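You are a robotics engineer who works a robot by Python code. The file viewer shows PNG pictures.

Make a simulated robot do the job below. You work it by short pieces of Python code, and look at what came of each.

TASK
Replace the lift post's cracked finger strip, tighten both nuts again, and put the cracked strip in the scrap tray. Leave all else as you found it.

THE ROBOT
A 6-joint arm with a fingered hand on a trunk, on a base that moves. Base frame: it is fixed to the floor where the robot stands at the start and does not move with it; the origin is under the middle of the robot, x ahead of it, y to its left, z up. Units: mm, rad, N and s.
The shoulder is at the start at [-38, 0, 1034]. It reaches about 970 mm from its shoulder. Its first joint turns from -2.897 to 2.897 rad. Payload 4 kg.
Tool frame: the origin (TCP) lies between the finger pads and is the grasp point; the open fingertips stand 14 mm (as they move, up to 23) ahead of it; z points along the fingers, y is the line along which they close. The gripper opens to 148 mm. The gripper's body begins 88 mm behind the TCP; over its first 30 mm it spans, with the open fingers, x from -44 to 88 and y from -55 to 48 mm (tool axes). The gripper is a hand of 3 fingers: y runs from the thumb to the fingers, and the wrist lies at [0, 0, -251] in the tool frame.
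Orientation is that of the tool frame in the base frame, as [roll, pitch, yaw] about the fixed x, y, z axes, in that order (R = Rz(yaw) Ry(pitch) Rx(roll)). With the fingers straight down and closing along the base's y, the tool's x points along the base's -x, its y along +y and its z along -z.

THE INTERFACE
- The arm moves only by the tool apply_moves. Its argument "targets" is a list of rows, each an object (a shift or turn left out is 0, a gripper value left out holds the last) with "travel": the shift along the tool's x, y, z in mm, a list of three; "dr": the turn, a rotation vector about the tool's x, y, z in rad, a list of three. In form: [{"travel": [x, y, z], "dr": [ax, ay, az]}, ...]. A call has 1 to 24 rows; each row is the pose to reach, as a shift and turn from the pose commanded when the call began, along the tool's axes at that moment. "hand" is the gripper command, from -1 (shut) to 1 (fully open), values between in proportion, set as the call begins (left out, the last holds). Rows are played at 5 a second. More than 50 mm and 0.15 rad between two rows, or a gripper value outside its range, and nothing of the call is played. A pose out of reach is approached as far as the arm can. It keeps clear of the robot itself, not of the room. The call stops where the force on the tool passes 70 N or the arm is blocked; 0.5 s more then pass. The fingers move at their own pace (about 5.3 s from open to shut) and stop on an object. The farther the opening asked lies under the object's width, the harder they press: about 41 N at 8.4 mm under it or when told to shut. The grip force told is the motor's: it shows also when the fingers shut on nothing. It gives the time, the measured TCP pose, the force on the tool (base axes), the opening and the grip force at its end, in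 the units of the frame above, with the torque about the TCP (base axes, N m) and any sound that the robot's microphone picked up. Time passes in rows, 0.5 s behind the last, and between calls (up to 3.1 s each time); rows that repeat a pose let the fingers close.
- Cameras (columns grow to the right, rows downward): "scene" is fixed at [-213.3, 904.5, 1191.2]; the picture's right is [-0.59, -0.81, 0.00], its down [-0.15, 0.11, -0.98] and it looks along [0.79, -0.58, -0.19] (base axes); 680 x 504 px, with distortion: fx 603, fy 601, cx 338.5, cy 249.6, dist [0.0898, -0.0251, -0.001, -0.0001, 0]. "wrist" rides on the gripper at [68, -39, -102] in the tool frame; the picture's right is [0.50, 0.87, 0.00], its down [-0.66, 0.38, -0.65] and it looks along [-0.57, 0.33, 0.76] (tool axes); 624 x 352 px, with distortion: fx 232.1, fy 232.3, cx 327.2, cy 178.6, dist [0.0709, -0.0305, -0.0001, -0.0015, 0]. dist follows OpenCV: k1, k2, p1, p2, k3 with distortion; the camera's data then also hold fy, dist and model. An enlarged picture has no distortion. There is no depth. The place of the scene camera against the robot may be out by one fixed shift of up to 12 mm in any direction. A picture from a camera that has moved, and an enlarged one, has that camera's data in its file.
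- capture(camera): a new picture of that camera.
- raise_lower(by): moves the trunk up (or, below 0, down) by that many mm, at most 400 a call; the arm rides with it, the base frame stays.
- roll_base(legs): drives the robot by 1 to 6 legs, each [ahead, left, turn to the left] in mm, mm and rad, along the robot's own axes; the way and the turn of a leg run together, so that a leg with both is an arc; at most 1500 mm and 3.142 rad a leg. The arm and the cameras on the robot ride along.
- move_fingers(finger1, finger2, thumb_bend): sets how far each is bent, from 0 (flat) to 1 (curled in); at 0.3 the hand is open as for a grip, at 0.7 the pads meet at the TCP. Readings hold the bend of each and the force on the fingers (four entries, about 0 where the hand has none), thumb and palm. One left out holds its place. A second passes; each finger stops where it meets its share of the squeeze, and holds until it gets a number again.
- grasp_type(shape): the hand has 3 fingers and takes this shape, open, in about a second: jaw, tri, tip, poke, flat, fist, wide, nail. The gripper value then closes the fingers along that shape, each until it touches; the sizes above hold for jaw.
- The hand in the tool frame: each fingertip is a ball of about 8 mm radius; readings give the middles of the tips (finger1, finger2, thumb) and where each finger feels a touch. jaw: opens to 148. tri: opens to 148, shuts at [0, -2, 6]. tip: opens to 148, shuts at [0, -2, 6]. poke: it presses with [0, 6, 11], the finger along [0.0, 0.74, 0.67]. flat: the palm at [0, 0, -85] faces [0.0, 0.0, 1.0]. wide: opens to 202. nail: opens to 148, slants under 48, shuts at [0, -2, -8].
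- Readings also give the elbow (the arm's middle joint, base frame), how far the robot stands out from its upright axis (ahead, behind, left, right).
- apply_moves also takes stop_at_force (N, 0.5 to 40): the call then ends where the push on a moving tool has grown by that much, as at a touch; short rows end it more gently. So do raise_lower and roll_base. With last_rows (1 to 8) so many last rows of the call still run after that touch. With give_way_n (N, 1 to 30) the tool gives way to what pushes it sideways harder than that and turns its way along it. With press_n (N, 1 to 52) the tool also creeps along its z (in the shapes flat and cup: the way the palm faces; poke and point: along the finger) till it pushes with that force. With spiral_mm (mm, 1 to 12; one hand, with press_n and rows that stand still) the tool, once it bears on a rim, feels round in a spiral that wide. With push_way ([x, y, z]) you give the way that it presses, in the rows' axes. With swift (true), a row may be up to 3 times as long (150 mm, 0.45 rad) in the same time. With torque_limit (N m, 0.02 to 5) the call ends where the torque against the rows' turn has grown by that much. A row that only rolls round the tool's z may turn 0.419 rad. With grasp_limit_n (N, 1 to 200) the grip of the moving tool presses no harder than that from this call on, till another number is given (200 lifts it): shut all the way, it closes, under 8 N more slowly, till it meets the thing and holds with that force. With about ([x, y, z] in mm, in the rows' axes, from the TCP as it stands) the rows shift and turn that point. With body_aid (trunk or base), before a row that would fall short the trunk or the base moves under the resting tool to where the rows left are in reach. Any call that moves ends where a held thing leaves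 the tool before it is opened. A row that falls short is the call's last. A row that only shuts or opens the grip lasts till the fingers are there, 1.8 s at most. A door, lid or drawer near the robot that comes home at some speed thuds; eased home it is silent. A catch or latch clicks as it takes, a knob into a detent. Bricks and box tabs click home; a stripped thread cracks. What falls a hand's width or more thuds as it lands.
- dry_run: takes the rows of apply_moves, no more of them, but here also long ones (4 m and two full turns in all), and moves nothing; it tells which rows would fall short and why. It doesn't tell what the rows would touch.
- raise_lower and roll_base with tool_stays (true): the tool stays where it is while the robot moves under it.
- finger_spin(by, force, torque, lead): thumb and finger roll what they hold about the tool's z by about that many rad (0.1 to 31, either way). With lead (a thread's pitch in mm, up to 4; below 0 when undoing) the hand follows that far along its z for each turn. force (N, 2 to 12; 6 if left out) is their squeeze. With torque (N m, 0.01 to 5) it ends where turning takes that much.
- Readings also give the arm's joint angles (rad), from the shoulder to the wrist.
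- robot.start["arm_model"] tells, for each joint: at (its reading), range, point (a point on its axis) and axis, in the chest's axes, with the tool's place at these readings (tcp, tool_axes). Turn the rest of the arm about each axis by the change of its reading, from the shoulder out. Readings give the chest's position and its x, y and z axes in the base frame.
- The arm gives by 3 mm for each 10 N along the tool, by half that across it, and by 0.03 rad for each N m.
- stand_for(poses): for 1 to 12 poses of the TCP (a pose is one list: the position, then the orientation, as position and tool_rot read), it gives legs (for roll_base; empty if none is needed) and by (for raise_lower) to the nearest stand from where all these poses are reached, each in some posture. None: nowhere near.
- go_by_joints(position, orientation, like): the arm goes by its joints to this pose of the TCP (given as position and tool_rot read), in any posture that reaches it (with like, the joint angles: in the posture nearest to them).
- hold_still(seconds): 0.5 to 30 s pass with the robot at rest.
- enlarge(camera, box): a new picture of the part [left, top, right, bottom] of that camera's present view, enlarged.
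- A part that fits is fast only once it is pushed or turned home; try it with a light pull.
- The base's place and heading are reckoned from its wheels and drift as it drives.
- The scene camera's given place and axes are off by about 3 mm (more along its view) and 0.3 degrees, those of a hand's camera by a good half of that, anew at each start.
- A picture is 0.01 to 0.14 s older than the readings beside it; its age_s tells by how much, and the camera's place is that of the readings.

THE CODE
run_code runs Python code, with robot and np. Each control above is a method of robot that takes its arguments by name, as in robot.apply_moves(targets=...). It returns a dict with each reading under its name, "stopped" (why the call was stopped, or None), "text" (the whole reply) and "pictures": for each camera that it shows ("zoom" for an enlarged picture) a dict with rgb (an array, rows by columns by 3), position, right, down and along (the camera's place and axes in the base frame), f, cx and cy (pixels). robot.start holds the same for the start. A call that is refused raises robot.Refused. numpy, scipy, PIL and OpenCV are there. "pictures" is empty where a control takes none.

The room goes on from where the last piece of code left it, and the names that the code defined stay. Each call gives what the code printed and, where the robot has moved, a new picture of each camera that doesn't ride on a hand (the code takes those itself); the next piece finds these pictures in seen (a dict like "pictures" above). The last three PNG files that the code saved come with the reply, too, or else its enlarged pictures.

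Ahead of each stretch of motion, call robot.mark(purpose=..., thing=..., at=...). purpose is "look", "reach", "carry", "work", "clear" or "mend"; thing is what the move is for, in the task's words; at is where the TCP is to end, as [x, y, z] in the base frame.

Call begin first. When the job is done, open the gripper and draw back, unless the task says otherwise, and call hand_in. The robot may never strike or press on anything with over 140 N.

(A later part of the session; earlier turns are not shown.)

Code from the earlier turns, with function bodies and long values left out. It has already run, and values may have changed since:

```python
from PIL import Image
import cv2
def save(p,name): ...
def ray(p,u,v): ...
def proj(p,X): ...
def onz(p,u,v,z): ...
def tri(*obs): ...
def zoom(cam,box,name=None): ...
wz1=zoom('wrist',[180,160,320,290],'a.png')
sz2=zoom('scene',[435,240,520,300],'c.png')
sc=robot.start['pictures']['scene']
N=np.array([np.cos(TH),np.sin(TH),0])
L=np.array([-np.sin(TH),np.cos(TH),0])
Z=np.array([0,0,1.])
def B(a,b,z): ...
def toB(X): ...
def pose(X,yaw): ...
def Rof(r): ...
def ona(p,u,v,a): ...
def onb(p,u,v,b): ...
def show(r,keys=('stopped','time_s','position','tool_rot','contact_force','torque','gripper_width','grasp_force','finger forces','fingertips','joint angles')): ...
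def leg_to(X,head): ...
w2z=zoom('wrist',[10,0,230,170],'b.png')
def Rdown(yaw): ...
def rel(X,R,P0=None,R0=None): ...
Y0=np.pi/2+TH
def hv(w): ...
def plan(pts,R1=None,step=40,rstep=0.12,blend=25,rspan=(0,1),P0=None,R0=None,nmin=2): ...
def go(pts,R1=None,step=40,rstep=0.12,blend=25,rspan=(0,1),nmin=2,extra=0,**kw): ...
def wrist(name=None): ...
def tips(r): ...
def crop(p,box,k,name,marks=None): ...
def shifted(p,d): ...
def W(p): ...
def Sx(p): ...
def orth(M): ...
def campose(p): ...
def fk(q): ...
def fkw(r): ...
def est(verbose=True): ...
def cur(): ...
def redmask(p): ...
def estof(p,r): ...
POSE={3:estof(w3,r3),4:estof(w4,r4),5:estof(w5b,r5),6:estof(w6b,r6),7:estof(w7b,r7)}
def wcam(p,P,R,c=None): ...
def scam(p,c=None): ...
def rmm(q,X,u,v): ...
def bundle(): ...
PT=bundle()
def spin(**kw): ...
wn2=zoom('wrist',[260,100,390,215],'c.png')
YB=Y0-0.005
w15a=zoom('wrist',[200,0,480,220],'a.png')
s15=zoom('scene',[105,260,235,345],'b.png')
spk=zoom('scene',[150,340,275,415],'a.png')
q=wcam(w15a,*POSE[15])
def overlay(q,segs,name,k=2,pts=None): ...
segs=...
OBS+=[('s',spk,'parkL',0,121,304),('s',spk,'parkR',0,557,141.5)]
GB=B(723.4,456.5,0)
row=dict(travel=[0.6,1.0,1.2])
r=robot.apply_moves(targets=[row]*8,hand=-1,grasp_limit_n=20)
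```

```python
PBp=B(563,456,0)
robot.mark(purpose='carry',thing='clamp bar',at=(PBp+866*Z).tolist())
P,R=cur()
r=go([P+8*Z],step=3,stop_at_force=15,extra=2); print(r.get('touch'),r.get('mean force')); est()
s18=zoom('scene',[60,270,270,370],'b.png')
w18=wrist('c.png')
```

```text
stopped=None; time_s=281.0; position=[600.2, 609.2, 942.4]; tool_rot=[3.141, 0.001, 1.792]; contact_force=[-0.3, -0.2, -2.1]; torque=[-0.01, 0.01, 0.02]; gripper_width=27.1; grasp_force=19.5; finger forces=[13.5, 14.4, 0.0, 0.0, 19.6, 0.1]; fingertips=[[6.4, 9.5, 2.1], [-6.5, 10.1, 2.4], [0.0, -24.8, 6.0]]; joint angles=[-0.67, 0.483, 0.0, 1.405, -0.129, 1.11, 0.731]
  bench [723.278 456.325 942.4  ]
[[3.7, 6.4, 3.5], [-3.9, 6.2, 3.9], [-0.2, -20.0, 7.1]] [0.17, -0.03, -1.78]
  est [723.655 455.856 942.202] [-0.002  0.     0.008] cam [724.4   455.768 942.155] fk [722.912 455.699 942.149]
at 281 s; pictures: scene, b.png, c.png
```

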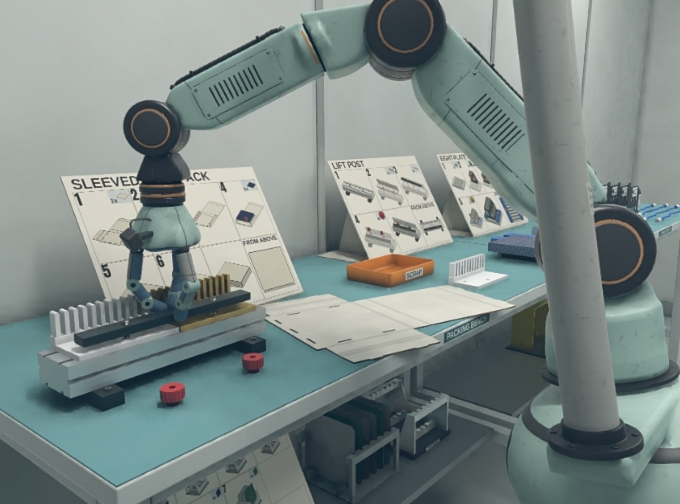

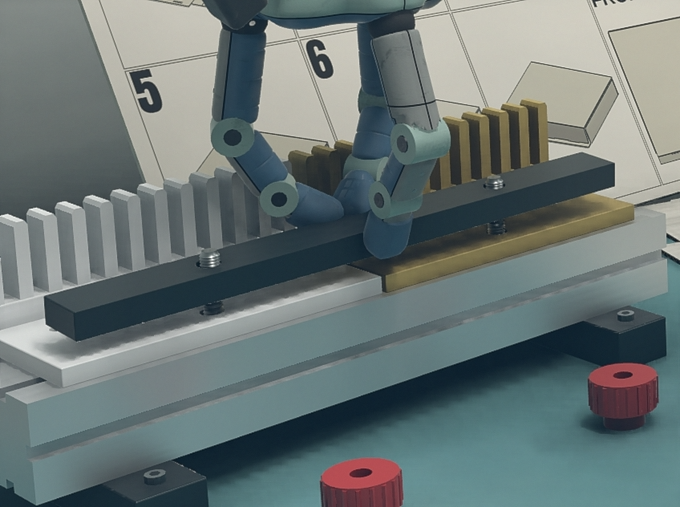

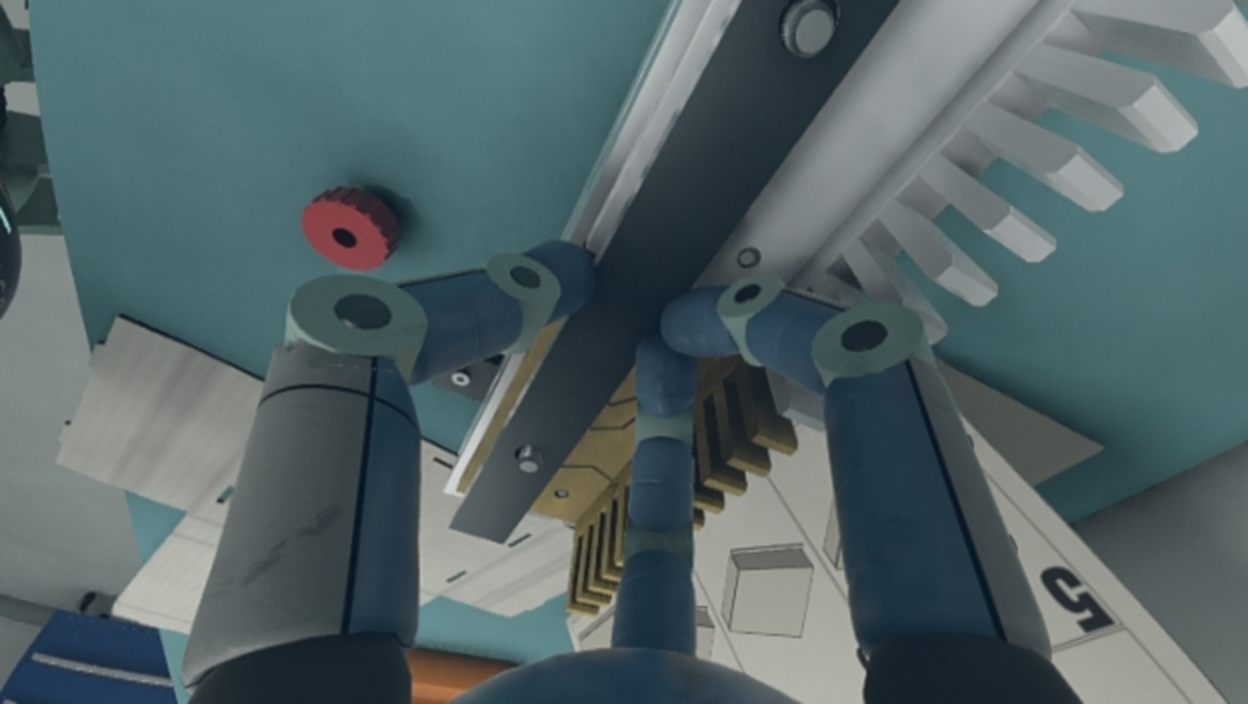

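```python
print('edge',toB(onz(scam(spk),516,505,851.3)),toB(onz(scam(spk),679,428,851.3)))
PBp=B(570,456,0)
P,R=cur()
r=go([P+24*Z],step=5,stop_at_force=10)
if r['stopped'] is None:
    P,R=cur()
    r=go([P+6*Z,PBp+968*Z,PBp+872*Z],Rdown(YB),step=18,blend=45); est()
    if r['stopped'] is None:
        P,R=cur(); r=go([P-10*Z],step=2,stop_at_force=4); Pbar,_=est()
s19=zoom('scene',[130,320,340,450],'b.png')
w19=wrist('c.png')
```

```text
edge [512.939 501.972 851.3  ] [512.618 453.533 851.3  ]
stopped=None; time_s=282.6; position=[601.2, 611.0, 967.0]; tool_rot=[3.141, -0.001, 1.792]; contact_force=[0.4, 0.1, -2.2]; torque=[0.0, 0.01, -0.04]; gripper_width=27.1; grasp_force=20.0; finger forces=[13.6, 14.6, 0.0, 0.0, 19.6, 0.0]; fingertips=[[6.4, 9.5, 2.1], [-6.5, 10.1, 2.4], [0.0, -24.8, 6.0]]; joint angles=[-0.675, 0.461, 0.0, 1.372, -0.126, 1.166, 0.728]
  bench [724.663 457.85  967.   ]
stopped=None; time_s=286.0; position=[450.6, 575.4, 871.1]; tool_rot=[-3.134, 0.001, 1.792]; contact_force=[-0.6, 0.5, -1.9]; torque=[-0.02, 0.01, -0.02]; gripper_width=27.1; grasp_force=19.8; finger forces=[13.6, 14.5, 0.1, 0.0, 19.5, 0.0]; fingertips=[[6.4, 9.5, 2.1], [-6.5, 10.1, 2.4], [0.0, -24.8, 6.0]]; joint angles=[-0.86, 0.344, 0.0, 1.929, -0.195, 0.761, 1.005]
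  bench [569.912 457.521 871.1  ]
  est [570.006 456.98  871.677] [0.007 0.    0.008] cam [570.271 457.104 871.678] fk [569.719 456.512 872.006]
stopped=stopped in row 7: the force on the tool changed by as much as was asked; the commanded pose now lies on the row's line, as far along as the tool got; time_s=288.0; position=[451.4, 575.3, 864.9]; tool_rot=[-3.134, -0.001, 1.794]; contact_force=[0.8, 0.0, -1.3]; torque=[0.0, 0.03, 0.0]; gripper_width=27.1; grasp_force=19.8; finger forces=[14.4, 15.3, 0.0, 0.0, 19.9, 0.0]; fingertips=[[6.4, 9.5, 2.1], [-6.5, 10.1, 2.4], [0.4, -24.6, 5.3]]; joint angles=[-0.857, 0.354, 0.0, 1.936, -0.197, 0.742, 1.005]
  bench [570.668 457.241 864.9  ]
  est [570.359 456.541 864.882] [0.008 0.002 0.008] cam [570.77  456.524 864.463] fk [569.652 456.163 865.412]
at 288 s; pictures: scene, b.png, c.png
```

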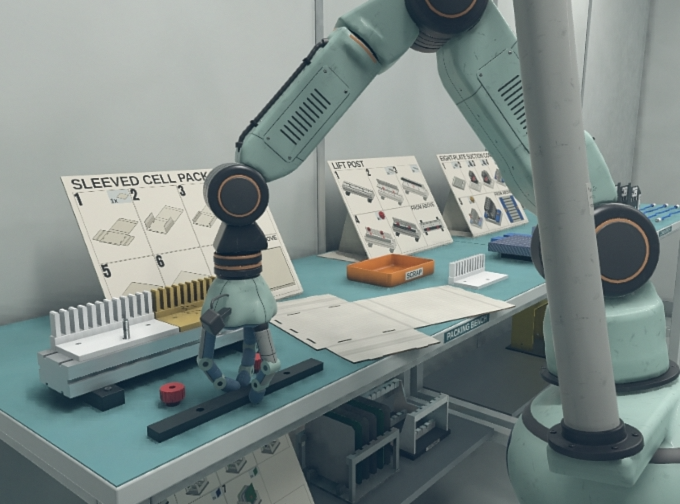

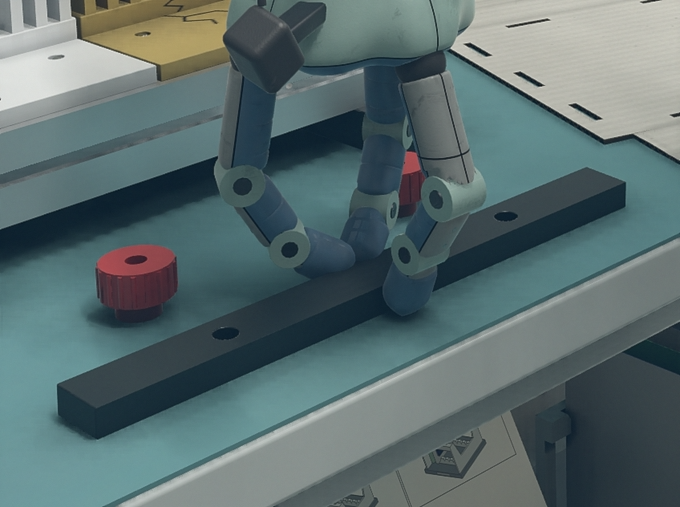

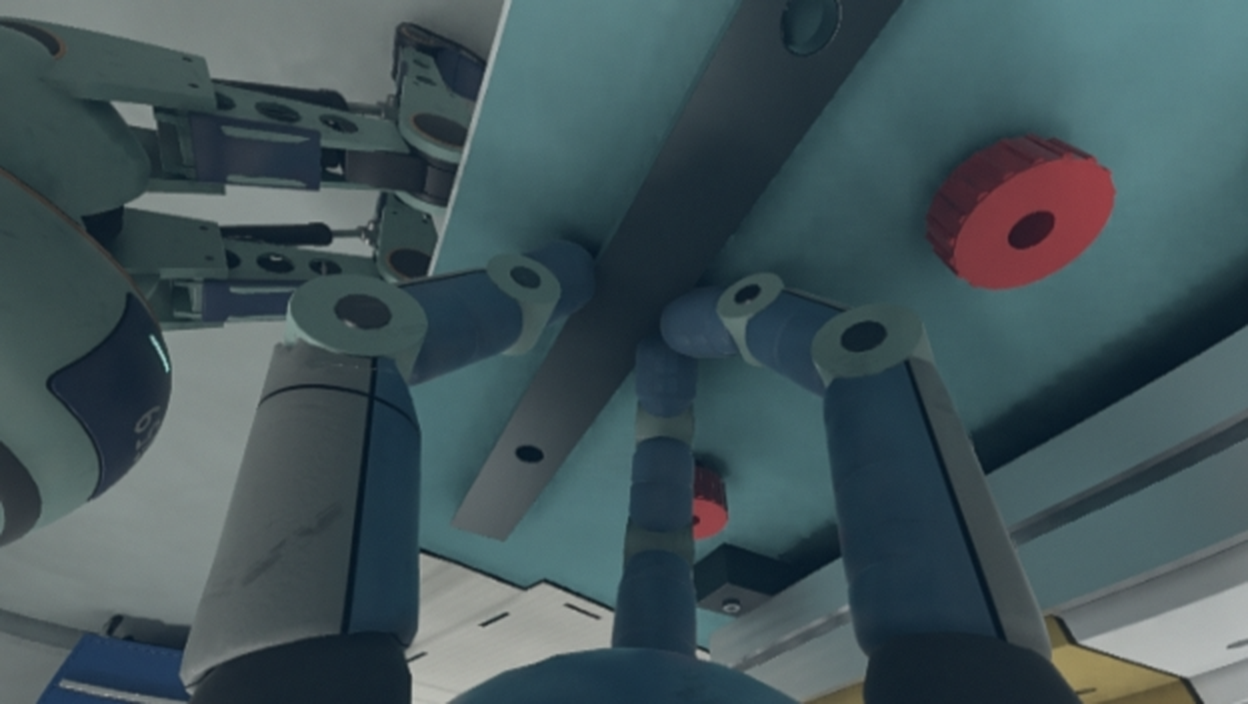

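```python
robot.mark(purpose='clear',thing='clamp bar',at=(Pbar+40*Z).tolist())
show(robot.apply_moves(targets=[{}],hand=hv(50)))
POSE[20]=cur(); w20=wrist()
GS=B(772.5,383.6,0)
robot.mark(purpose='reach',thing='cracked finger strip',at=(GS+950*Z).tolist())
P,R=cur()
r=go([P*[1,1,0]+1000*Z,GS+1000*Z,GS+984*Z],Rdown(YB),step=32,blend=60); POSE[21]=est()
w21=wrist('c.png')
w21a=zoom('wrist',[170,10,430,230],'a.png')
s21=zoom('scene',[135,250,275,350],'b.png')
```

```text
stopped=None; time_s=289.1; position=[451.3, 575.2, 865.1]; tool_rot=[-3.134, -0.001, 1.794]; contact_force=[0.6, 0.3, 0.8]; torque=[0.0, 0.0, -0.04]; gripper_width=49.5; grasp_force=0.1; finger forces=[0.1, 0.0, 0.0, 0.0, 0.1, 0.1]; fingertips=[[28.3, 16.3, 4.9], [-26.5, 17.0, 6.8], [-0.6, -33.5, 5.7]]; joint angles=[-0.857, 0.354, 0.0, 1.936, -0.197, 0.742, 1.007]
  bench [570.548 457.167 865.1  ]
stopped=None; time_s=292.1; position=[663.0, 551.3, 984.6]; tool_rot=[3.136, -0.001, 1.8]; contact_force=[0.1, -0.1, 0.3]; torque=[0.0, 0.0, -0.01]; gripper_width=49.5; grasp_force=0.1; finger forces=[0.0, 0.0, 0.1, 0.1, 0.0, 0.1]; fingertips=[[28.3, 16.3, 4.9], [-27.7, 16.8, 5.9], [-0.6, -33.5, 5.7]]; joint angles=[-0.522, 0.436, 0.0, 1.332, -0.099, 1.208, 0.553]
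  bench [771.225 385.633 984.6  ]
  est [771.509 385.451 984.841] [-0.006  0.002  0.   ] cam [772.248 385.664 984.854] fk [770.722 385.072 984.961]
at 292 s; pictures: scene, c.png, a.png, b.png
```

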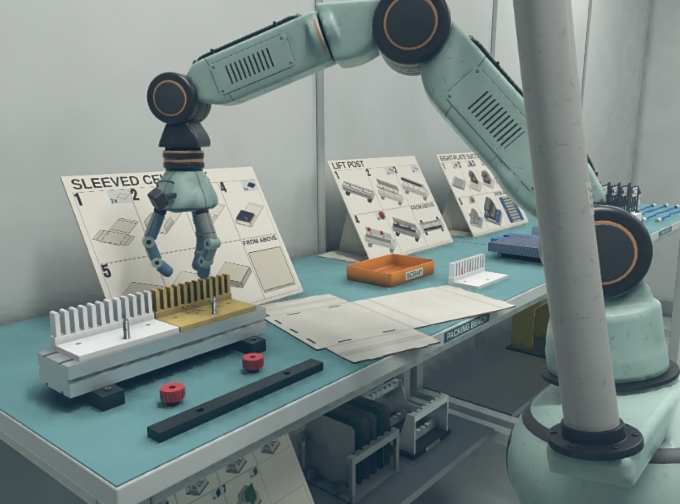

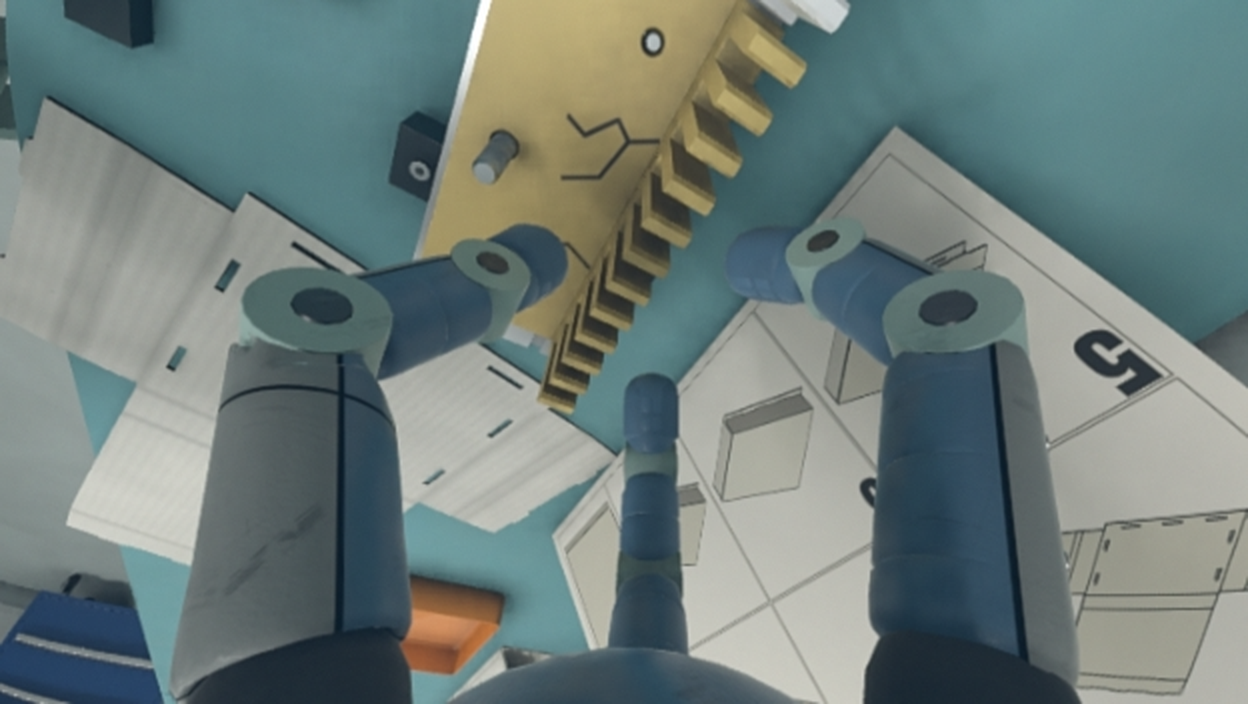

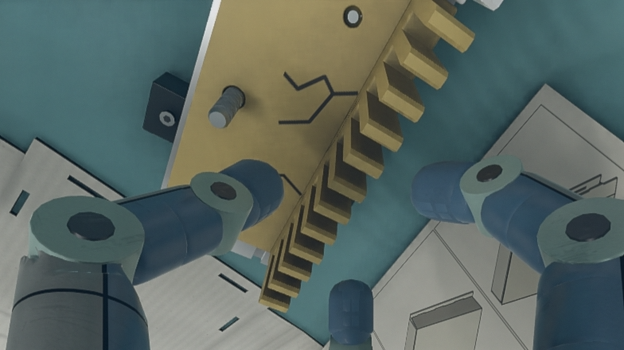

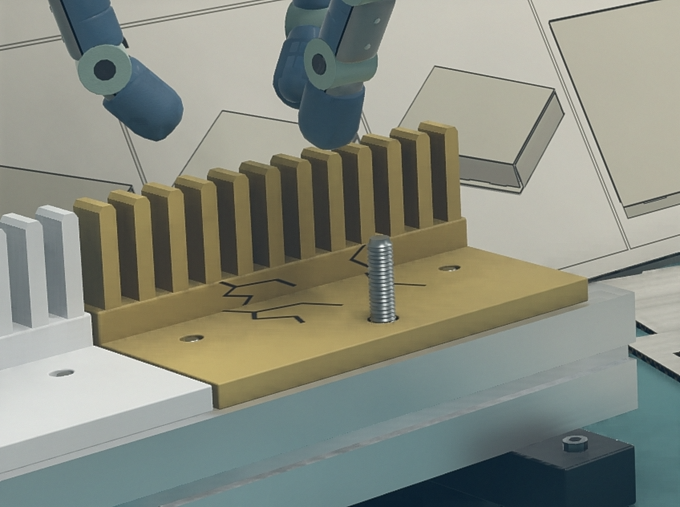

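```python
OBS+=[(21,w21a,'pinL',0,352.5,16.5),(21,w21a,'studR',0,217,120),(21,w21a,'screw',0,167,119),('s',s21,'pinL',0,191.5,338.5),('s',s21,'pinR',0,449.5,268),(21,w21a,'toothL',0,455,32),(21,w21a,'toothR',0,273.5,304.5)]
PT=bundle()
# strip model: origin stud hole on plate top; x=along a (back), y=along b (left), z up
def box(a0,a1,b0,b1,z0,z1):
    s=[]
    for z in (z0,z1):
        s+=[((a0,b0,z),(a1,b0,z)),((a0,b1,z),(a1,b1,z)),((a0,b0,z),(a0,b1,z)),((a1,b0,z),(a1,b1,z))]
    for a in (a0,a1):
        for b in (b0,b1): s.append(((a,b,z0),(a,b,z1)))
    return s
q=scam(s21)
for n,uv,z in [('FL',(218,385),919.4),('FR',(588,277),919.4),('BL',(100,344),919.4),('BR',(467,247),919.4)]: print(n,toB(onz(q,*uv,z)))
print('walltop',toB(ona(q,466,219,762)),'bottom',toB(ona(q,588,301,700.6)))
q=wcam(w21a,*POSE[21])
for uv in [(455,32),(429,71),(405,105),(384,136),(365,164),(348,189),(333,212),(319,234),(306,253),(295,272),(283,289),(273.5,304.5)]: print(toB(onz(q,*uv,961.5)))
```

```text
cost 33.375331485645475 78 {'w': array([-0.219,  2.228, -1.092, -0.001, -0.   ,  0.001]), 's': array([-3.153,  8.279,  0.672, -0.004,  0.003,  0.006])}
[[ 0.657  0.299  0.211]
 [ 0.201  0.437 -0.646]
 [-0.126 -0.234  0.316]
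 [-0.036  0.445  0.031]
 [-0.12  -0.235 -0.006]
 [ 0.145 -0.098  0.032]
 [-0.27  -0.31  -0.042]
 [ 0.041  0.186 -0.081]
 [ 0.092  0.034  0.037]
 [-0.    -0.    -0.   ]
 [-0.122 -0.153 -0.146]
 [-0.156 -0.116  0.235]
 [-0.    -0.     0.   ]
 [ 0.    -0.    -0.   ]
 [-0.294 -0.286  0.058]]
barBL [728.857 590.417 931.659]
barBR [727.461 321.375 931.358]
barFR [703.663 320.846 930.979]
nutL [716.603 527.867 954.16 ]
nutR [715.91  383.818 953.487]
parkL [624.795 524.168 873.998]
parkR [624.758 389.824 873.577]
pinL [745.044 433.901 919.498]
pinR [744.636 333.691 919.224]
pinW [745.302 477.387 919.474]
screw [682.554 335.956 874.278]
studL [717.367 527.44  945.598]
studR [715.903 383.874 945.62 ]
toothL [769.576 449.776 962.219]
toothR [767.652 317.975 961.804]
FL [701.087 455.513 919.4  ]
FR [700.749 312.296 919.4  ]
BL [761.901 454.793 919.4  ]
BR [759.496 313.813 919.4  ]
walltop [762.    311.699 928.313] bottom [700.6   312.769 911.406]
[769.986 450.343 961.5  ]
[769.779 438.416 961.5  ]
[769.204 426.541 961.5  ]
[768.88  414.629 961.5  ]
[768.545 402.692 961.5  ]
[768.204 390.935 961.5  ]
[768.077 379.192 961.5  ]
[768.068 366.959 961.5  ]
[767.723 355.245 961.5  ]
[768.121 342.946 961.5  ]
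[767.639 330.495 961.5  ]
[767.767 318.568 961.5  ]
at 292 s; pictures: none, as the robot has not moved
```

```python
GS=B(772.0,384.1,0)
r=go([GS+950*Z],Rdown(Y0-0.008),step=10,stop_at_force=5); est()
if r['stopped'] is None:
    r=robot.apply_moves(targets=[{}]*2,hand=-1,grasp_limit_n=20); show(r); print(r.get('touch'),r.get('mean force')); POSE[22]=est()
w22a=zoom('wrist',[170,10,430,230],'a.png')
s22=zoom('scene',[135,250,275,350],'b.png')
```

```text
stopped=None; time_s=294.0; position=[663.8, 551.3, 948.9]; tool_rot=[-3.142, 0.003, 1.791]; contact_force=[0.2, 0.6, 0.1]; torque=[-0.02, -0.03, -0.01]; gripper_width=49.5; grasp_force=0.2; finger forces=[0.0, 0.0, 0.0, 0.0, 0.1, 0.0]; fingertips=[[28.3, 16.3, 4.9], [-27.7, 16.8, 5.9], [-0.6, -33.5, 5.7]]; joint angles=[-0.515, 0.473, 0.0, 1.374, -0.105, 1.138, 0.564]
  bench [772.004 385.451 948.9  ]
  est [772.205 384.53  949.12 ] [-0.    -0.004  0.009] cam [772.602 384.578 949.088] fk [771.808 383.942 949.289]
stopped=None; time_s=296.3; position=[664.0, 551.2, 948.7]; tool_rot=[-3.14, 0.003, 1.791]; contact_force=[0.4, 0.1, -0.1]; torque=[0.01, 0.04, -0.02]; gripper_width=17.0; grasp_force=19.6; finger forces=[14.7, 16.6, 0.0, 0.0, 23.1, 0.0]; fingertips=[[6.9, 6.8, 2.3], [-5.2, 7.3, 2.7], [0.0, -17.8, 4.9]]; joint angles=[-0.515, 0.473, 0.0, 1.374, -0.103, 1.138, 0.564]
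  bench [772.176 385.308 948.7  ]
[[5.3, 2.1, 2.5], [-2.6, 3.4, 3.8], [0.0, -12.8, 4.7]] [0.3, -0.16, 0.03]
  est [772.249 384.569 949.02 ] [ 0.001 -0.004  0.01 ] cam [772.811 384.428 948.954] fk [771.568 384.328 949.287]
at 296 s; pictures: scene, a.png, b.png
```

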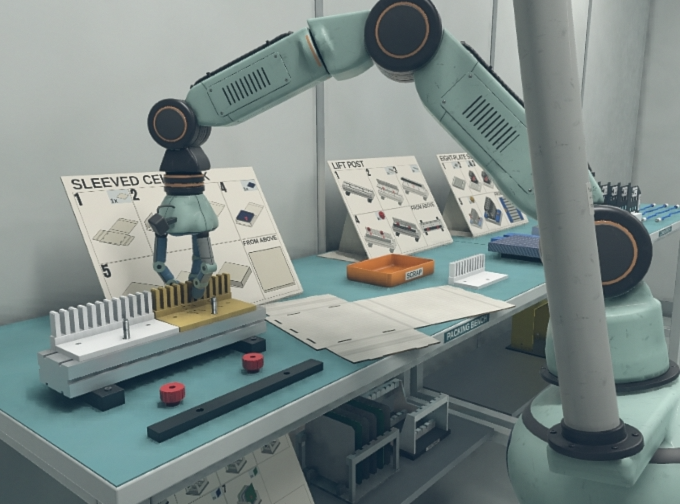

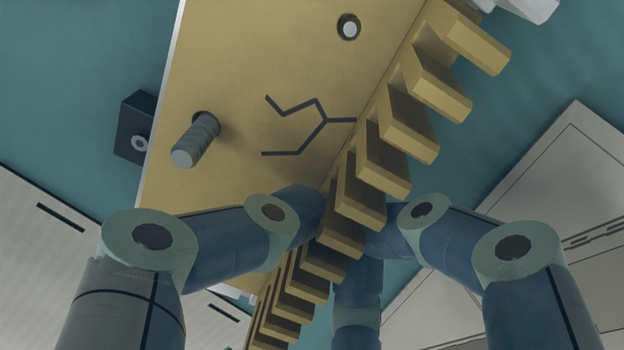

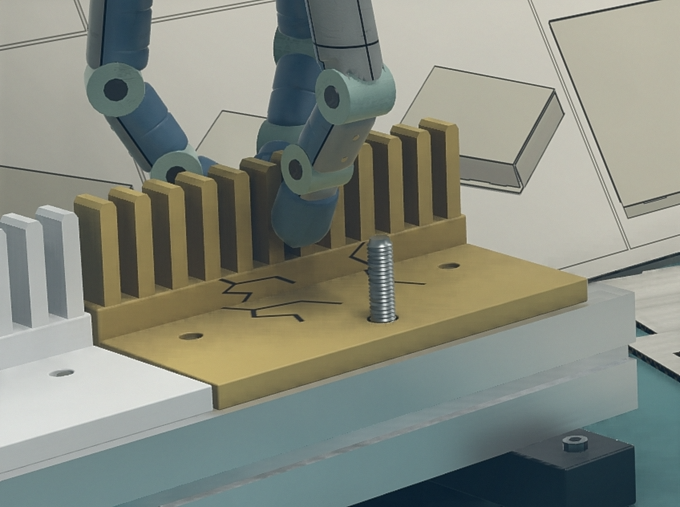

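```python
robot.mark(purpose='carry',thing='cracked finger strip',at=B(850,-230,895).tolist())
P,R=cur()
r=go([P+16*Z],step=4,stop_at_force=8); print(r.get('touch')); POSE[23]=est()
w23a=zoom('wrist',[170,10,430,230],'a.png')
s23=zoom('scene',[135,250,275,350],'b.png')
stray=zoom('scene',[340,240,442,300],'c.png')
```

```text
stopped=None; time_s=297.8; position=[664.4, 549.1, 965.3]; tool_rot=[3.14, 0.003, 1.791]; contact_force=[1.6, 0.5, -1.8]; torque=[-0.02, -0.09, -0.02]; gripper_width=15.5; grasp_force=20.7; finger forces=[14.6, 18.2, 0.0, 0.0, 27.4, 0.0]; fingertips=[[6.0, 6.3, 2.9], [-5.3, 6.1, 3.2], [0.4, -16.9, 6.5]]; joint angles=[-0.517, 0.454, 0.0, 1.358, -0.105, 1.171, 0.562]
  bench [772.086 383.172 965.3  ]
[[5.0, 2.8, 6.0], [-4.1, 2.0, 5.9], [-0.1, -14.5, 5.5]]
  est [771.97  383.066 965.057] [-0.002 -0.004  0.009] cam [772.54  383.216 964.484] fk [771.171 382.812 965.654]
at 298 s; pictures: scene, a.png, b.png, c.png
```

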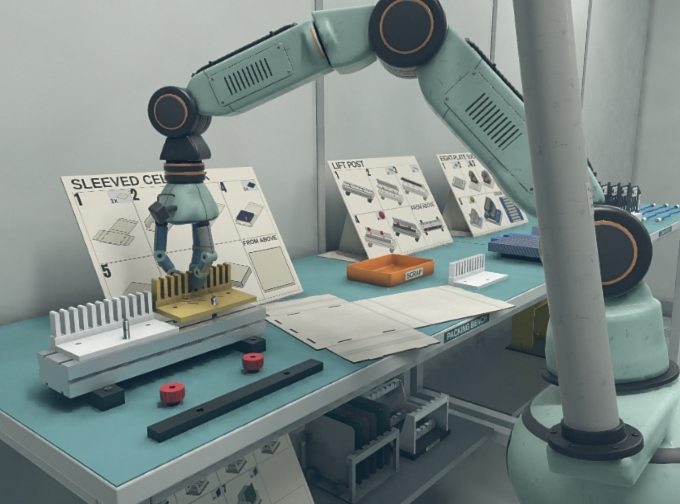

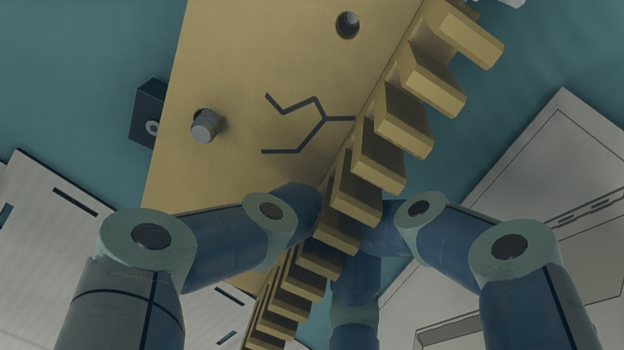

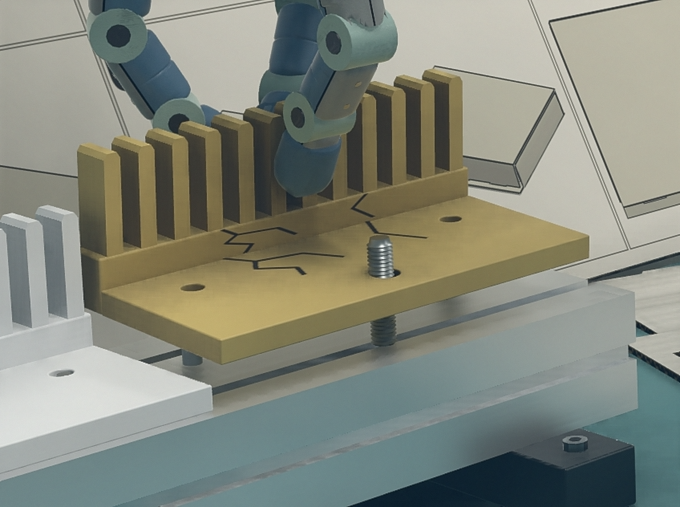

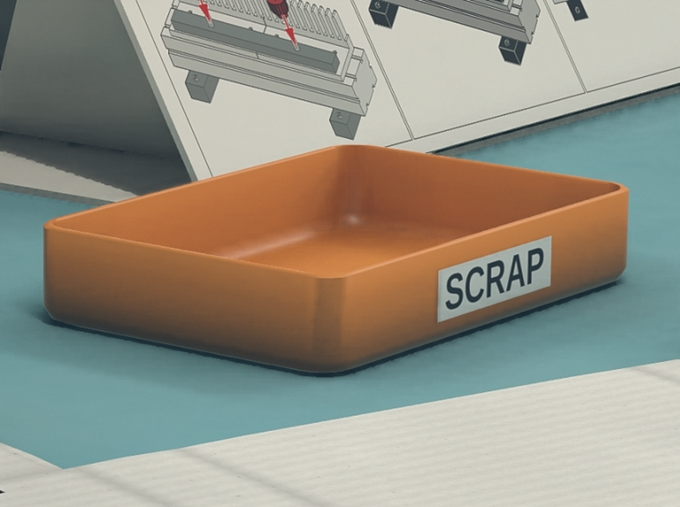

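```python
q2=wcam(w2z,*campose(w2z)); qs=scam(stray)
for n,a,b in [('FL',(330,277),(470,143)),('BL',(48,225),(430,295)),('BR',(345,146),(112,167))]:
    X,e=tri((qs,*a),(q2,*b)); print(n,toB(X),e)
for uv in [(330,277),(48,225),(345,146),(626,187)]: print(toB(onz(qs,*uv,883)))
print('bottom',toB(onz(qs,328,374,851.3)))
qz=scam(sz2)
for uv in [(241,345.5),(422,329),(414,282.5),(344,386),(586,292)]: print('spare',toB(onz(qz,*uv,859.3)))
q0=wcam(wz1,*campose(wz1))
for uv in [(342,122.5),(276,81),(201,93.5)]: print('spare w0',toB(onz(q0,*uv,859.3)))
print('cards',[toB(onz(scam(sc),u,v,851.3)) for u,v in [(302,291),(452,242),(372,261)]])
```

```text
FL [ 745.337 -117.139  884.648] [0.28, 0.28]
BL [ 866.506 -118.334  884.989] [0.05, 0.05]
BR [ 871.165 -304.007  882.653] [0.59, 0.59]
[ 749.762 -122.907  883.   ]
[ 872.031 -125.114  883.   ]
[ 871.132 -302.981  883.   ]
[ 748.307 -305.688  883.   ]
bottom [ 747.049 -118.554  851.3  ]
spare [ 632.317 -248.108  859.3  ]
spare [ 602.238 -296.812  859.3  ]
spare [ 629.896 -346.84   859.3  ]
spare [ 589.304 -225.768  859.3  ]
spare [ 585.934 -367.081  859.3  ]
spare w0 [ 638.528 -249.783  859.3  ]
spare w0 [ 608.773 -299.116  859.3  ]
spare w0 [ 636.976 -349.844  859.3  ]
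cards [array([878.828,  21.502, 851.3  ]), array([ 923.183, -699.782,  851.3  ]), array([ 947.195, -320.67 ,  851.3  ])]
at 298 s; pictures: none, as the robot has not moved
```

```python
TT=B(836,-211,0)
robot.mark(purpose='carry',thing='cracked finger strip',at=(TT+891*Z).tolist())
P,R=cur()
r=go([P+26*Z+0.8*L],step=5,stop_at_force=8)
if r['stopped'] is None:
    P,R=cur()
    pts=[P+14*Z,B(790,200,1005),TT+965*Z,TT+932*Z]
    d=robot.dry_run(targets=plan(pts,Rdown(Y0),step=40,blend=50))['text']; print(d)
    if d.startswith('every'):
        r=go(pts,Rdown(Y0),step=40,blend=50); POSE[24]=est()
w24=wrist('a.png')
s24=zoom('scene',[335,200,465,300],'b.png')
sbare=zoom('scene',[135,270,275,360],'c.png')
```

```text
stopped=None; time_s=299.7; position=[662.9, 550.6, 991.5]; tool_rot=[3.14, 0.004, 1.793]; contact_force=[-0.4, 0.3, -2.3]; torque=[-0.01, -0.06, 0.0]; gripper_width=15.5; grasp_force=20.4; finger forces=[14.2, 15.8, 0.0, 0.0, 29.5, 0.1]; fingertips=[[8.0, 4.8, 2.2], [-5.3, 4.9, 3.4], [0.9, -17.8, 5.9]]; joint angles=[-0.522, 0.435, 0.0, 1.312, -0.101, 1.236, 0.562]
  bench [770.968 384.974 991.5  ]
every row is in reach
fingertips at the last pose, as now bent (base frame): [[866.0, -5.0, 927.0], [869.0, -18.0, 926.0], [846.0, -18.0, 924.0]]
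stopped=None; time_s=304.1; position=[863.0, -14.3, 928.9]; tool_rot=[3.139, -0.003, 1.801]; contact_force=[0.5, -0.3, -1.6]; torque=[0.01, -0.04, -0.04]; gripper_width=15.7; grasp_force=20.0; finger forces=[13.7, 15.8, 0.1, 0.1, 30.2, 0.0]; fingertips=[[8.0, 4.8, 2.2], [-5.3, 4.9, 3.4], [0.9, -17.8, 5.9]]; joint angles=[0.545, 0.757, 0.0, 0.909, 0.101, 1.316, -0.559]
  bench [ 837.014 -210.668  928.9  ]
  est [ 836.942 -211.425  929.311] [-0.002  0.001  0.001] cam [ 837.03  -211.578  928.791] fk [ 836.788 -211.661  930.214]
at 304 s; pictures: scene, a.png, b.png, c.png
```

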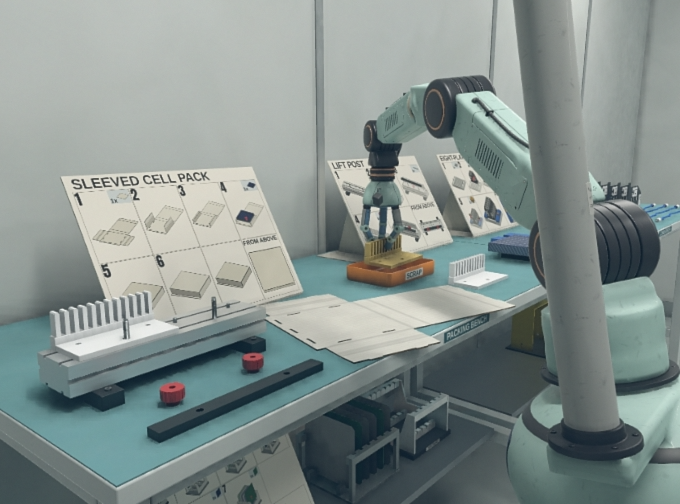

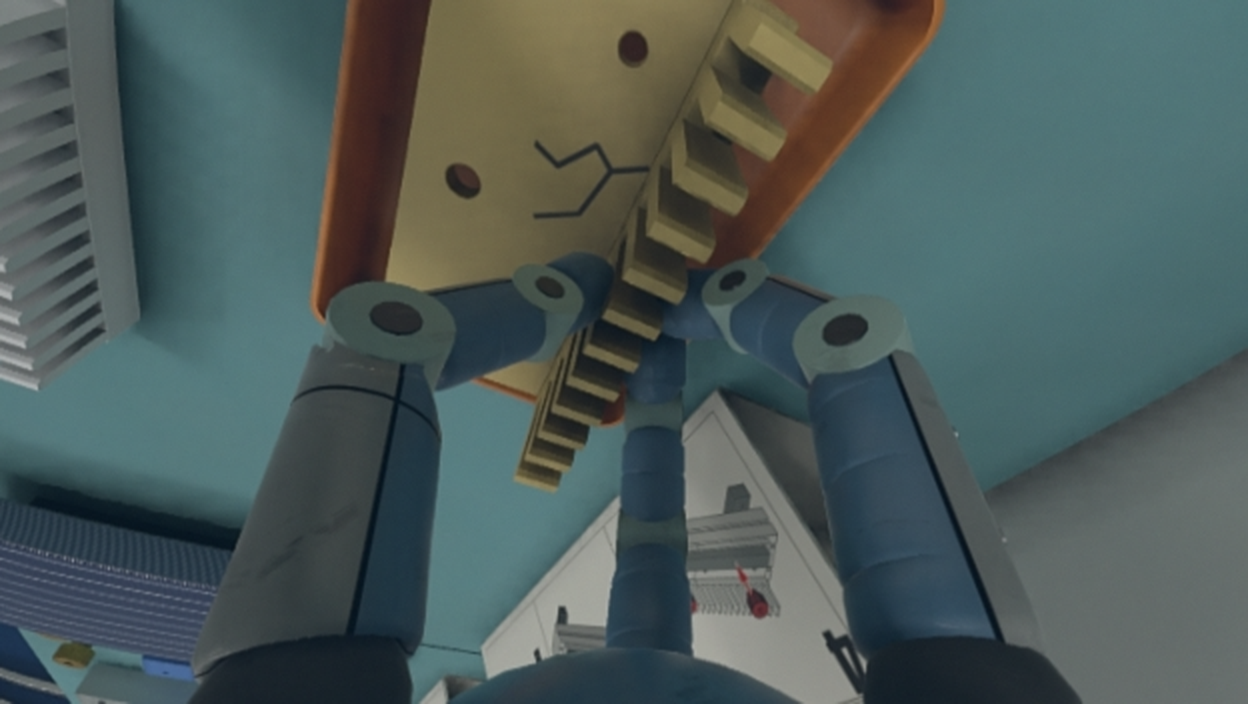

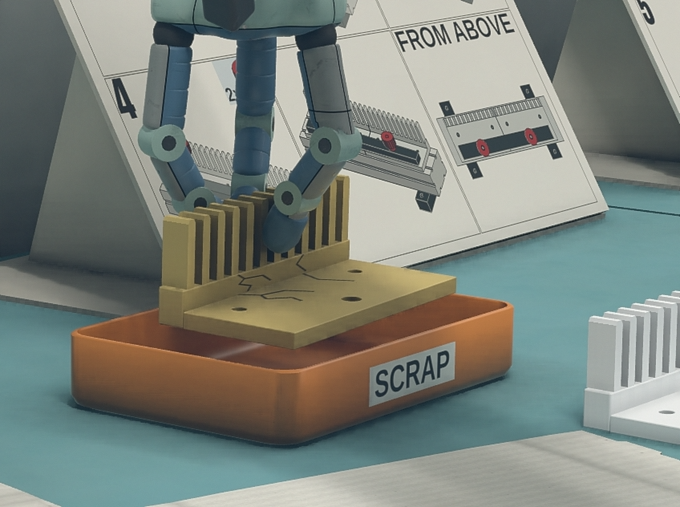

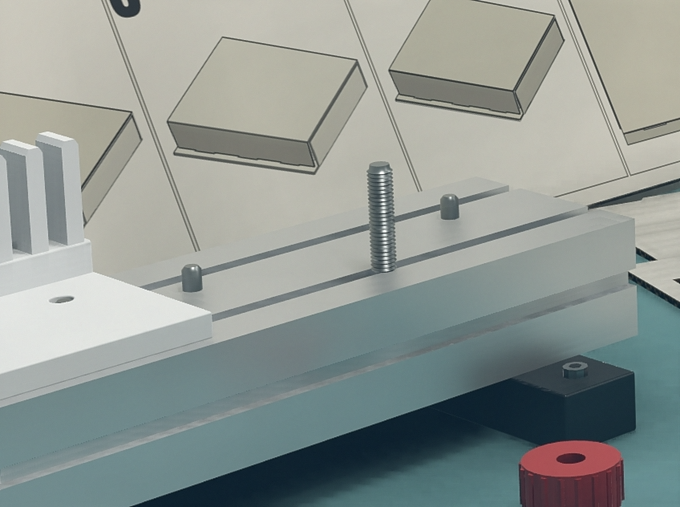

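```python
q=wcam(w24,*POSE[24]); print('spare back corner',toB(onz(q,139.5/2,318/2,851.3)),toB(onz(q,116/2,0,851.3)))
P,R=cur()
r=go([P*[1,1,0]+897*Z],step=10,stop_at_force=5)
if r['stopped'] is None:
    P,R=cur(); r=go([P-12*Z],step=2,stop_at_force=4); est()
s25=zoom('scene',[335,210,465,305],'b.png')
```

```text
spare back corner [ 661.304 -376.137  851.3  ] [ 665.689 -236.253  851.3  ]
stopped=None; time_s=305.8; position=[862.9, -13.7, 896.1]; tool_rot=[3.141, -0.003, 1.801]; contact_force=[-0.7, -0.4, -1.2]; torque=[0.03, -0.07, -0.02]; gripper_width=15.7; grasp_force=20.0; finger forces=[13.6, 15.8, 0.0, 0.1, 30.1, 0.1]; fingertips=[[8.0, 4.8, 2.2], [-5.3, 4.9, 3.4], [0.9, -17.8, 5.9]]; joint angles=[0.539, 0.782, 0.0, 0.96, 0.101, 1.243, -0.56]
  bench [ 837.053 -210.061  896.1  ]
stopped=stopped in row 6: the force on the tool changed by as much as was asked; the commanded pose now lies on the row's line, as far along as the tool got; time_s=307.5; position=[863.1, -15.3, 892.3]; tool_rot=[3.141, -0.003, 1.801]; contact_force=[0.5, -0.9, -0.7]; torque=[0.0, 0.03, 0.02]; gripper_width=15.8; grasp_force=20.2; finger forces=[14.1, 15.8, 0.0, 0.1, 31.3, 0.0]; fingertips=[[8.0, 4.8, 2.2], [-5.3, 4.9, 3.4], [-0.4, -18.0, 4.9]]; joint angles=[0.538, 0.785, 0.0, 0.963, 0.101, 1.236, -0.56]
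  bench [ 836.883 -211.664  892.3  ]
  est [ 837.295 -210.378  892.472] [-0.001  0.001  0.   ] cam [ 837.932 -209.384  892.209] fk [ 836.71  -210.92   892.909]
at 308 s; pictures: scene, b.png
```

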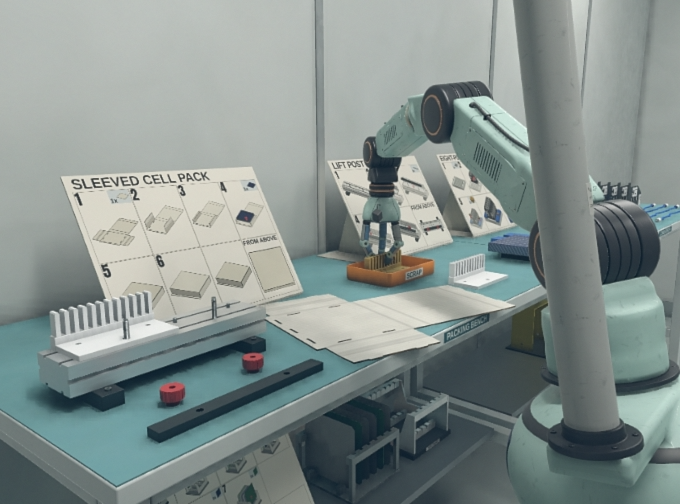

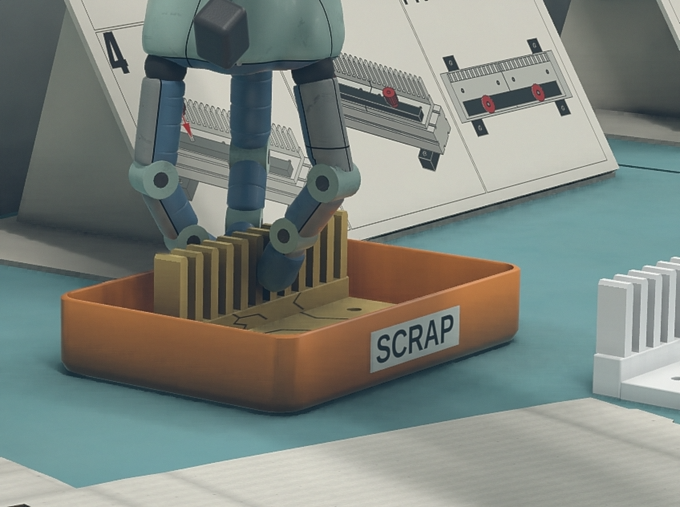

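```python
P,R=cur()
robot.mark(purpose='clear',thing='cracked finger strip',at=(P+45*Z).tolist())
show(robot.apply_moves(targets=[{}],hand=hv(42)))
GN=B(661,-303,0)
robot.mark(purpose='reach',thing='new finger strip',at=(GN+889*Z).tolist())
P,R=cur()
r=go([P*[1,1,0]+960*Z,GN+955*Z,GN+924*Z],Rdown(Y0-0.027),step=30,blend=30); POSE[26]=est()
w26=wrist('c.png')
w26a=zoom('wrist',[170,10,430,230],'a.png')
s26=zoom('scene',[425,205,530,300],'b.png')
```

```text
stopped=None; time_s=308.7; position=[863.1, -15.3, 892.4]; tool_rot=[3.141, -0.001, 1.801]; contact_force=[-0.8, 0.5, 0.1]; torque=[0.0, -0.01, -0.01]; gripper_width=42.4; grasp_force=0.0; finger forces=[0.0, 0.1, 0.0, 0.0, 0.0, 0.1]; fingertips=[[25.2, 13.9, 5.9], [-25.2, 14.0, 5.9], [-0.3, -28.9, 5.5]]; joint angles=[0.538, 0.785, 0.0, 0.963, 0.101, 1.236, -0.56]
  bench [ 836.883 -211.664  892.4  ]
stopped=None; time_s=311.6; position=[711.9, -143.9, 924.1]; tool_rot=[3.141, -0.003, 1.777]; contact_force=[0.0, 0.1, 0.1]; torque=[0.01, -0.02, 0.02]; gripper_width=42.3; grasp_force=0.0; finger forces=[0.0, 0.1, 0.0, 0.0, 0.1, 0.0]; fingertips=[[25.2, 13.9, 5.9], [-25.2, 14.0, 5.9], [-0.3, -28.9, 5.5]]; joint angles=[0.85, 0.534, 0.0, 1.408, 0.161, 1.084, -0.89]
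  bench [ 660.347 -302.408  924.1  ]
  est [ 660.994 -304.153  924.395] [0.    0.003 0.024] cam [ 661.361 -305.227  924.45 ] fk [ 660.89  -303.771  924.492]
at 312 s; pictures: scene, c.png, a.png, b.png
```

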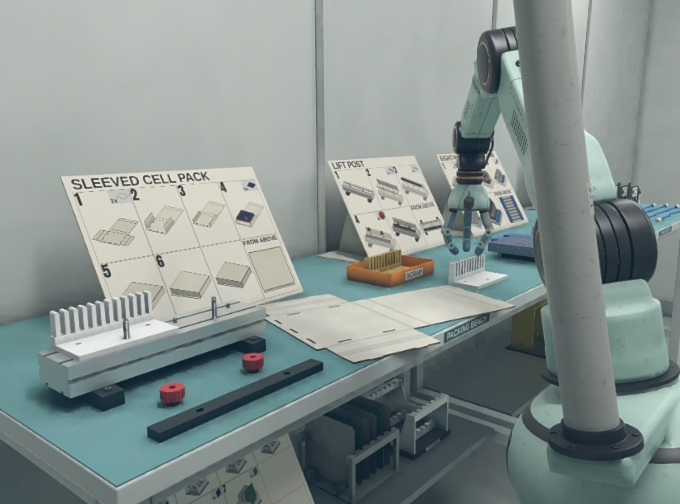

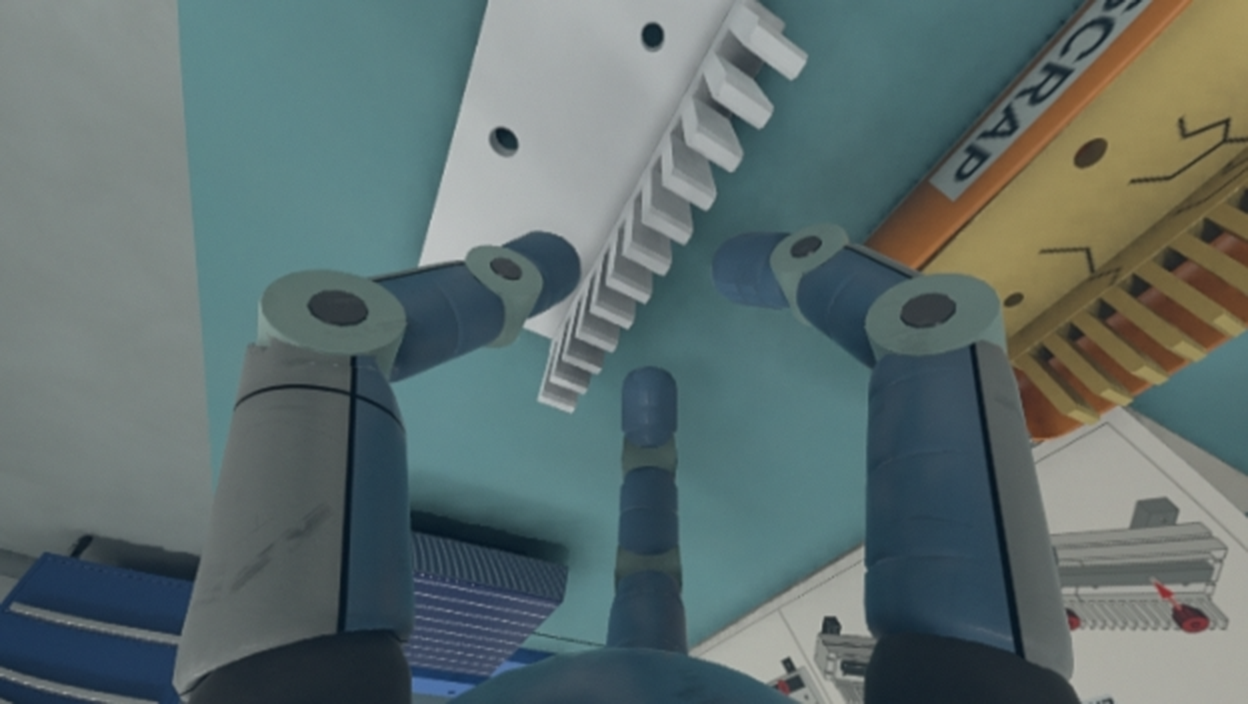

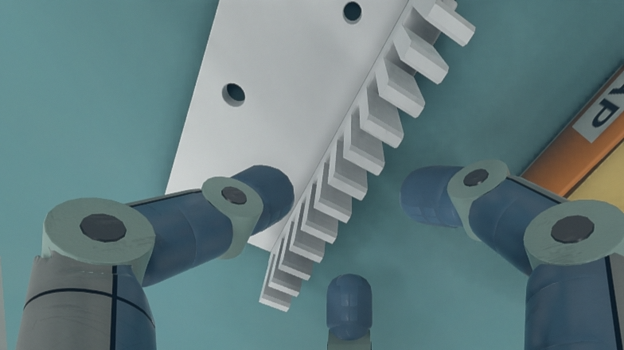

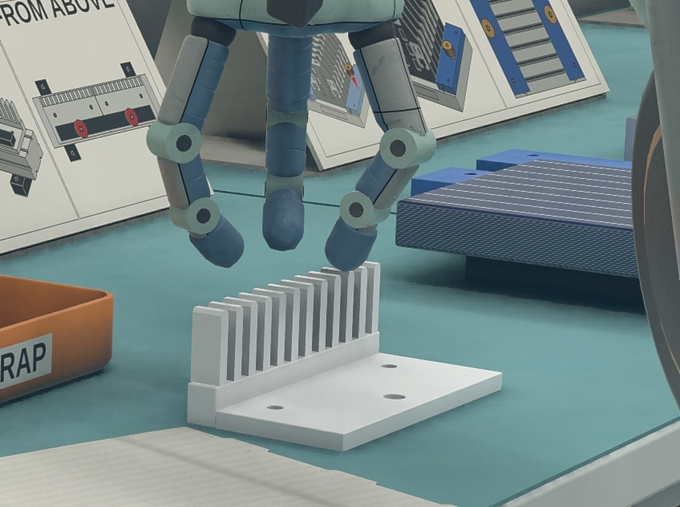

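```python
q=wcam(w26a,*POSE[26])
tl=onz(q,456,27,901.6); tr=onz(q,274.5,303.5,901.6); print(toB(tl),toB(tr),toB(onz(q,233.5,95,859.4)),toB(onz(q,352.5,13.5,859.4)))
d=toB(tl-tr); yawN=-np.arctan2(d[0],d[1]); print(yawN)
GN=((tl+tr)/2)*[1,1,0]+4.2*N-0.3*L
YN=Y0+yawN+0.008
r=go([GN+889.5*Z],Rdown(YN),step=10,stop_at_force=5); est()
if r['stopped'] is None:
    r=robot.apply_moves(targets=[{}]*2,hand=-1,grasp_limit_n=20); show(r); print(r.get('touch'),r.get('mean force')); POSE[27]=est()
w27a=zoom('wrist',[170,10,430,230],'a.png')
s27=zoom('scene',[425,205,530,300],'b.png')
```

```text
[ 660.266 -238.082  901.6  ] [ 655.528 -369.316  901.6  ] [ 604.998 -303.055  859.4  ] [ 635.319 -253.817  859.4  ]
-0.036093165721463344
stopped=None; time_s=313.6; position=[714.3, -145.1, 888.1]; tool_rot=[-3.136, 0.003, 1.768]; contact_force=[0.3, -0.6, 0.1]; torque=[0.01, -0.01, -0.01]; gripper_width=42.3; grasp_force=0.0; finger forces=[0.1, 0.1, 0.1, 0.0, 0.0, 0.1]; fingertips=[[25.2, 13.9, 5.9], [-25.2, 14.0, 5.9], [-0.3, -28.9, 5.5]]; joint angles=[0.836, 0.578, 0.0, 1.438, 0.157, 1.009, -0.876]
  bench [ 662.41  -304.123  888.1  ]
  est [ 662.15  -303.679  888.196] [ 0.006 -0.002  0.033] cam [ 661.896 -303.359  887.902] fk [ 662.329 -303.838  888.629]
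stopped=None; time_s=315.5; position=[714.1, -145.0, 887.7]; tool_rot=[-3.138, 0.001, 1.77]; contact_force=[-0.4, 0.1, -0.6]; torque=[0.02, 0.04, -0.06]; gripper_width=16.4; grasp_force=13.8; finger forces=[10.3, 11.9, 0.0, 0.0, 16.4, 0.0]; fingertips=[[6.7, 5.8, 3.0], [-5.1, 6.6, 4.8], [1.0, -17.3, 4.8]]; joint angles=[0.836, 0.578, 0.0, 1.438, 0.159, 1.009, -0.878]
  bench [ 662.238 -303.98   887.7  ]
[[5.3, 2.8, 2.9], [-2.7, 3.3, 4.1], [-1.4, -12.5, 5.2]] [0.27, -0.19, -0.12]
  est [ 662.18  -303.456  887.936] [ 0.005 -0.     0.032] cam [ 661.777 -303.129  887.504] fk [ 662.664 -303.577  888.628]
at 316 s; pictures: scene, a.png, b.png
```

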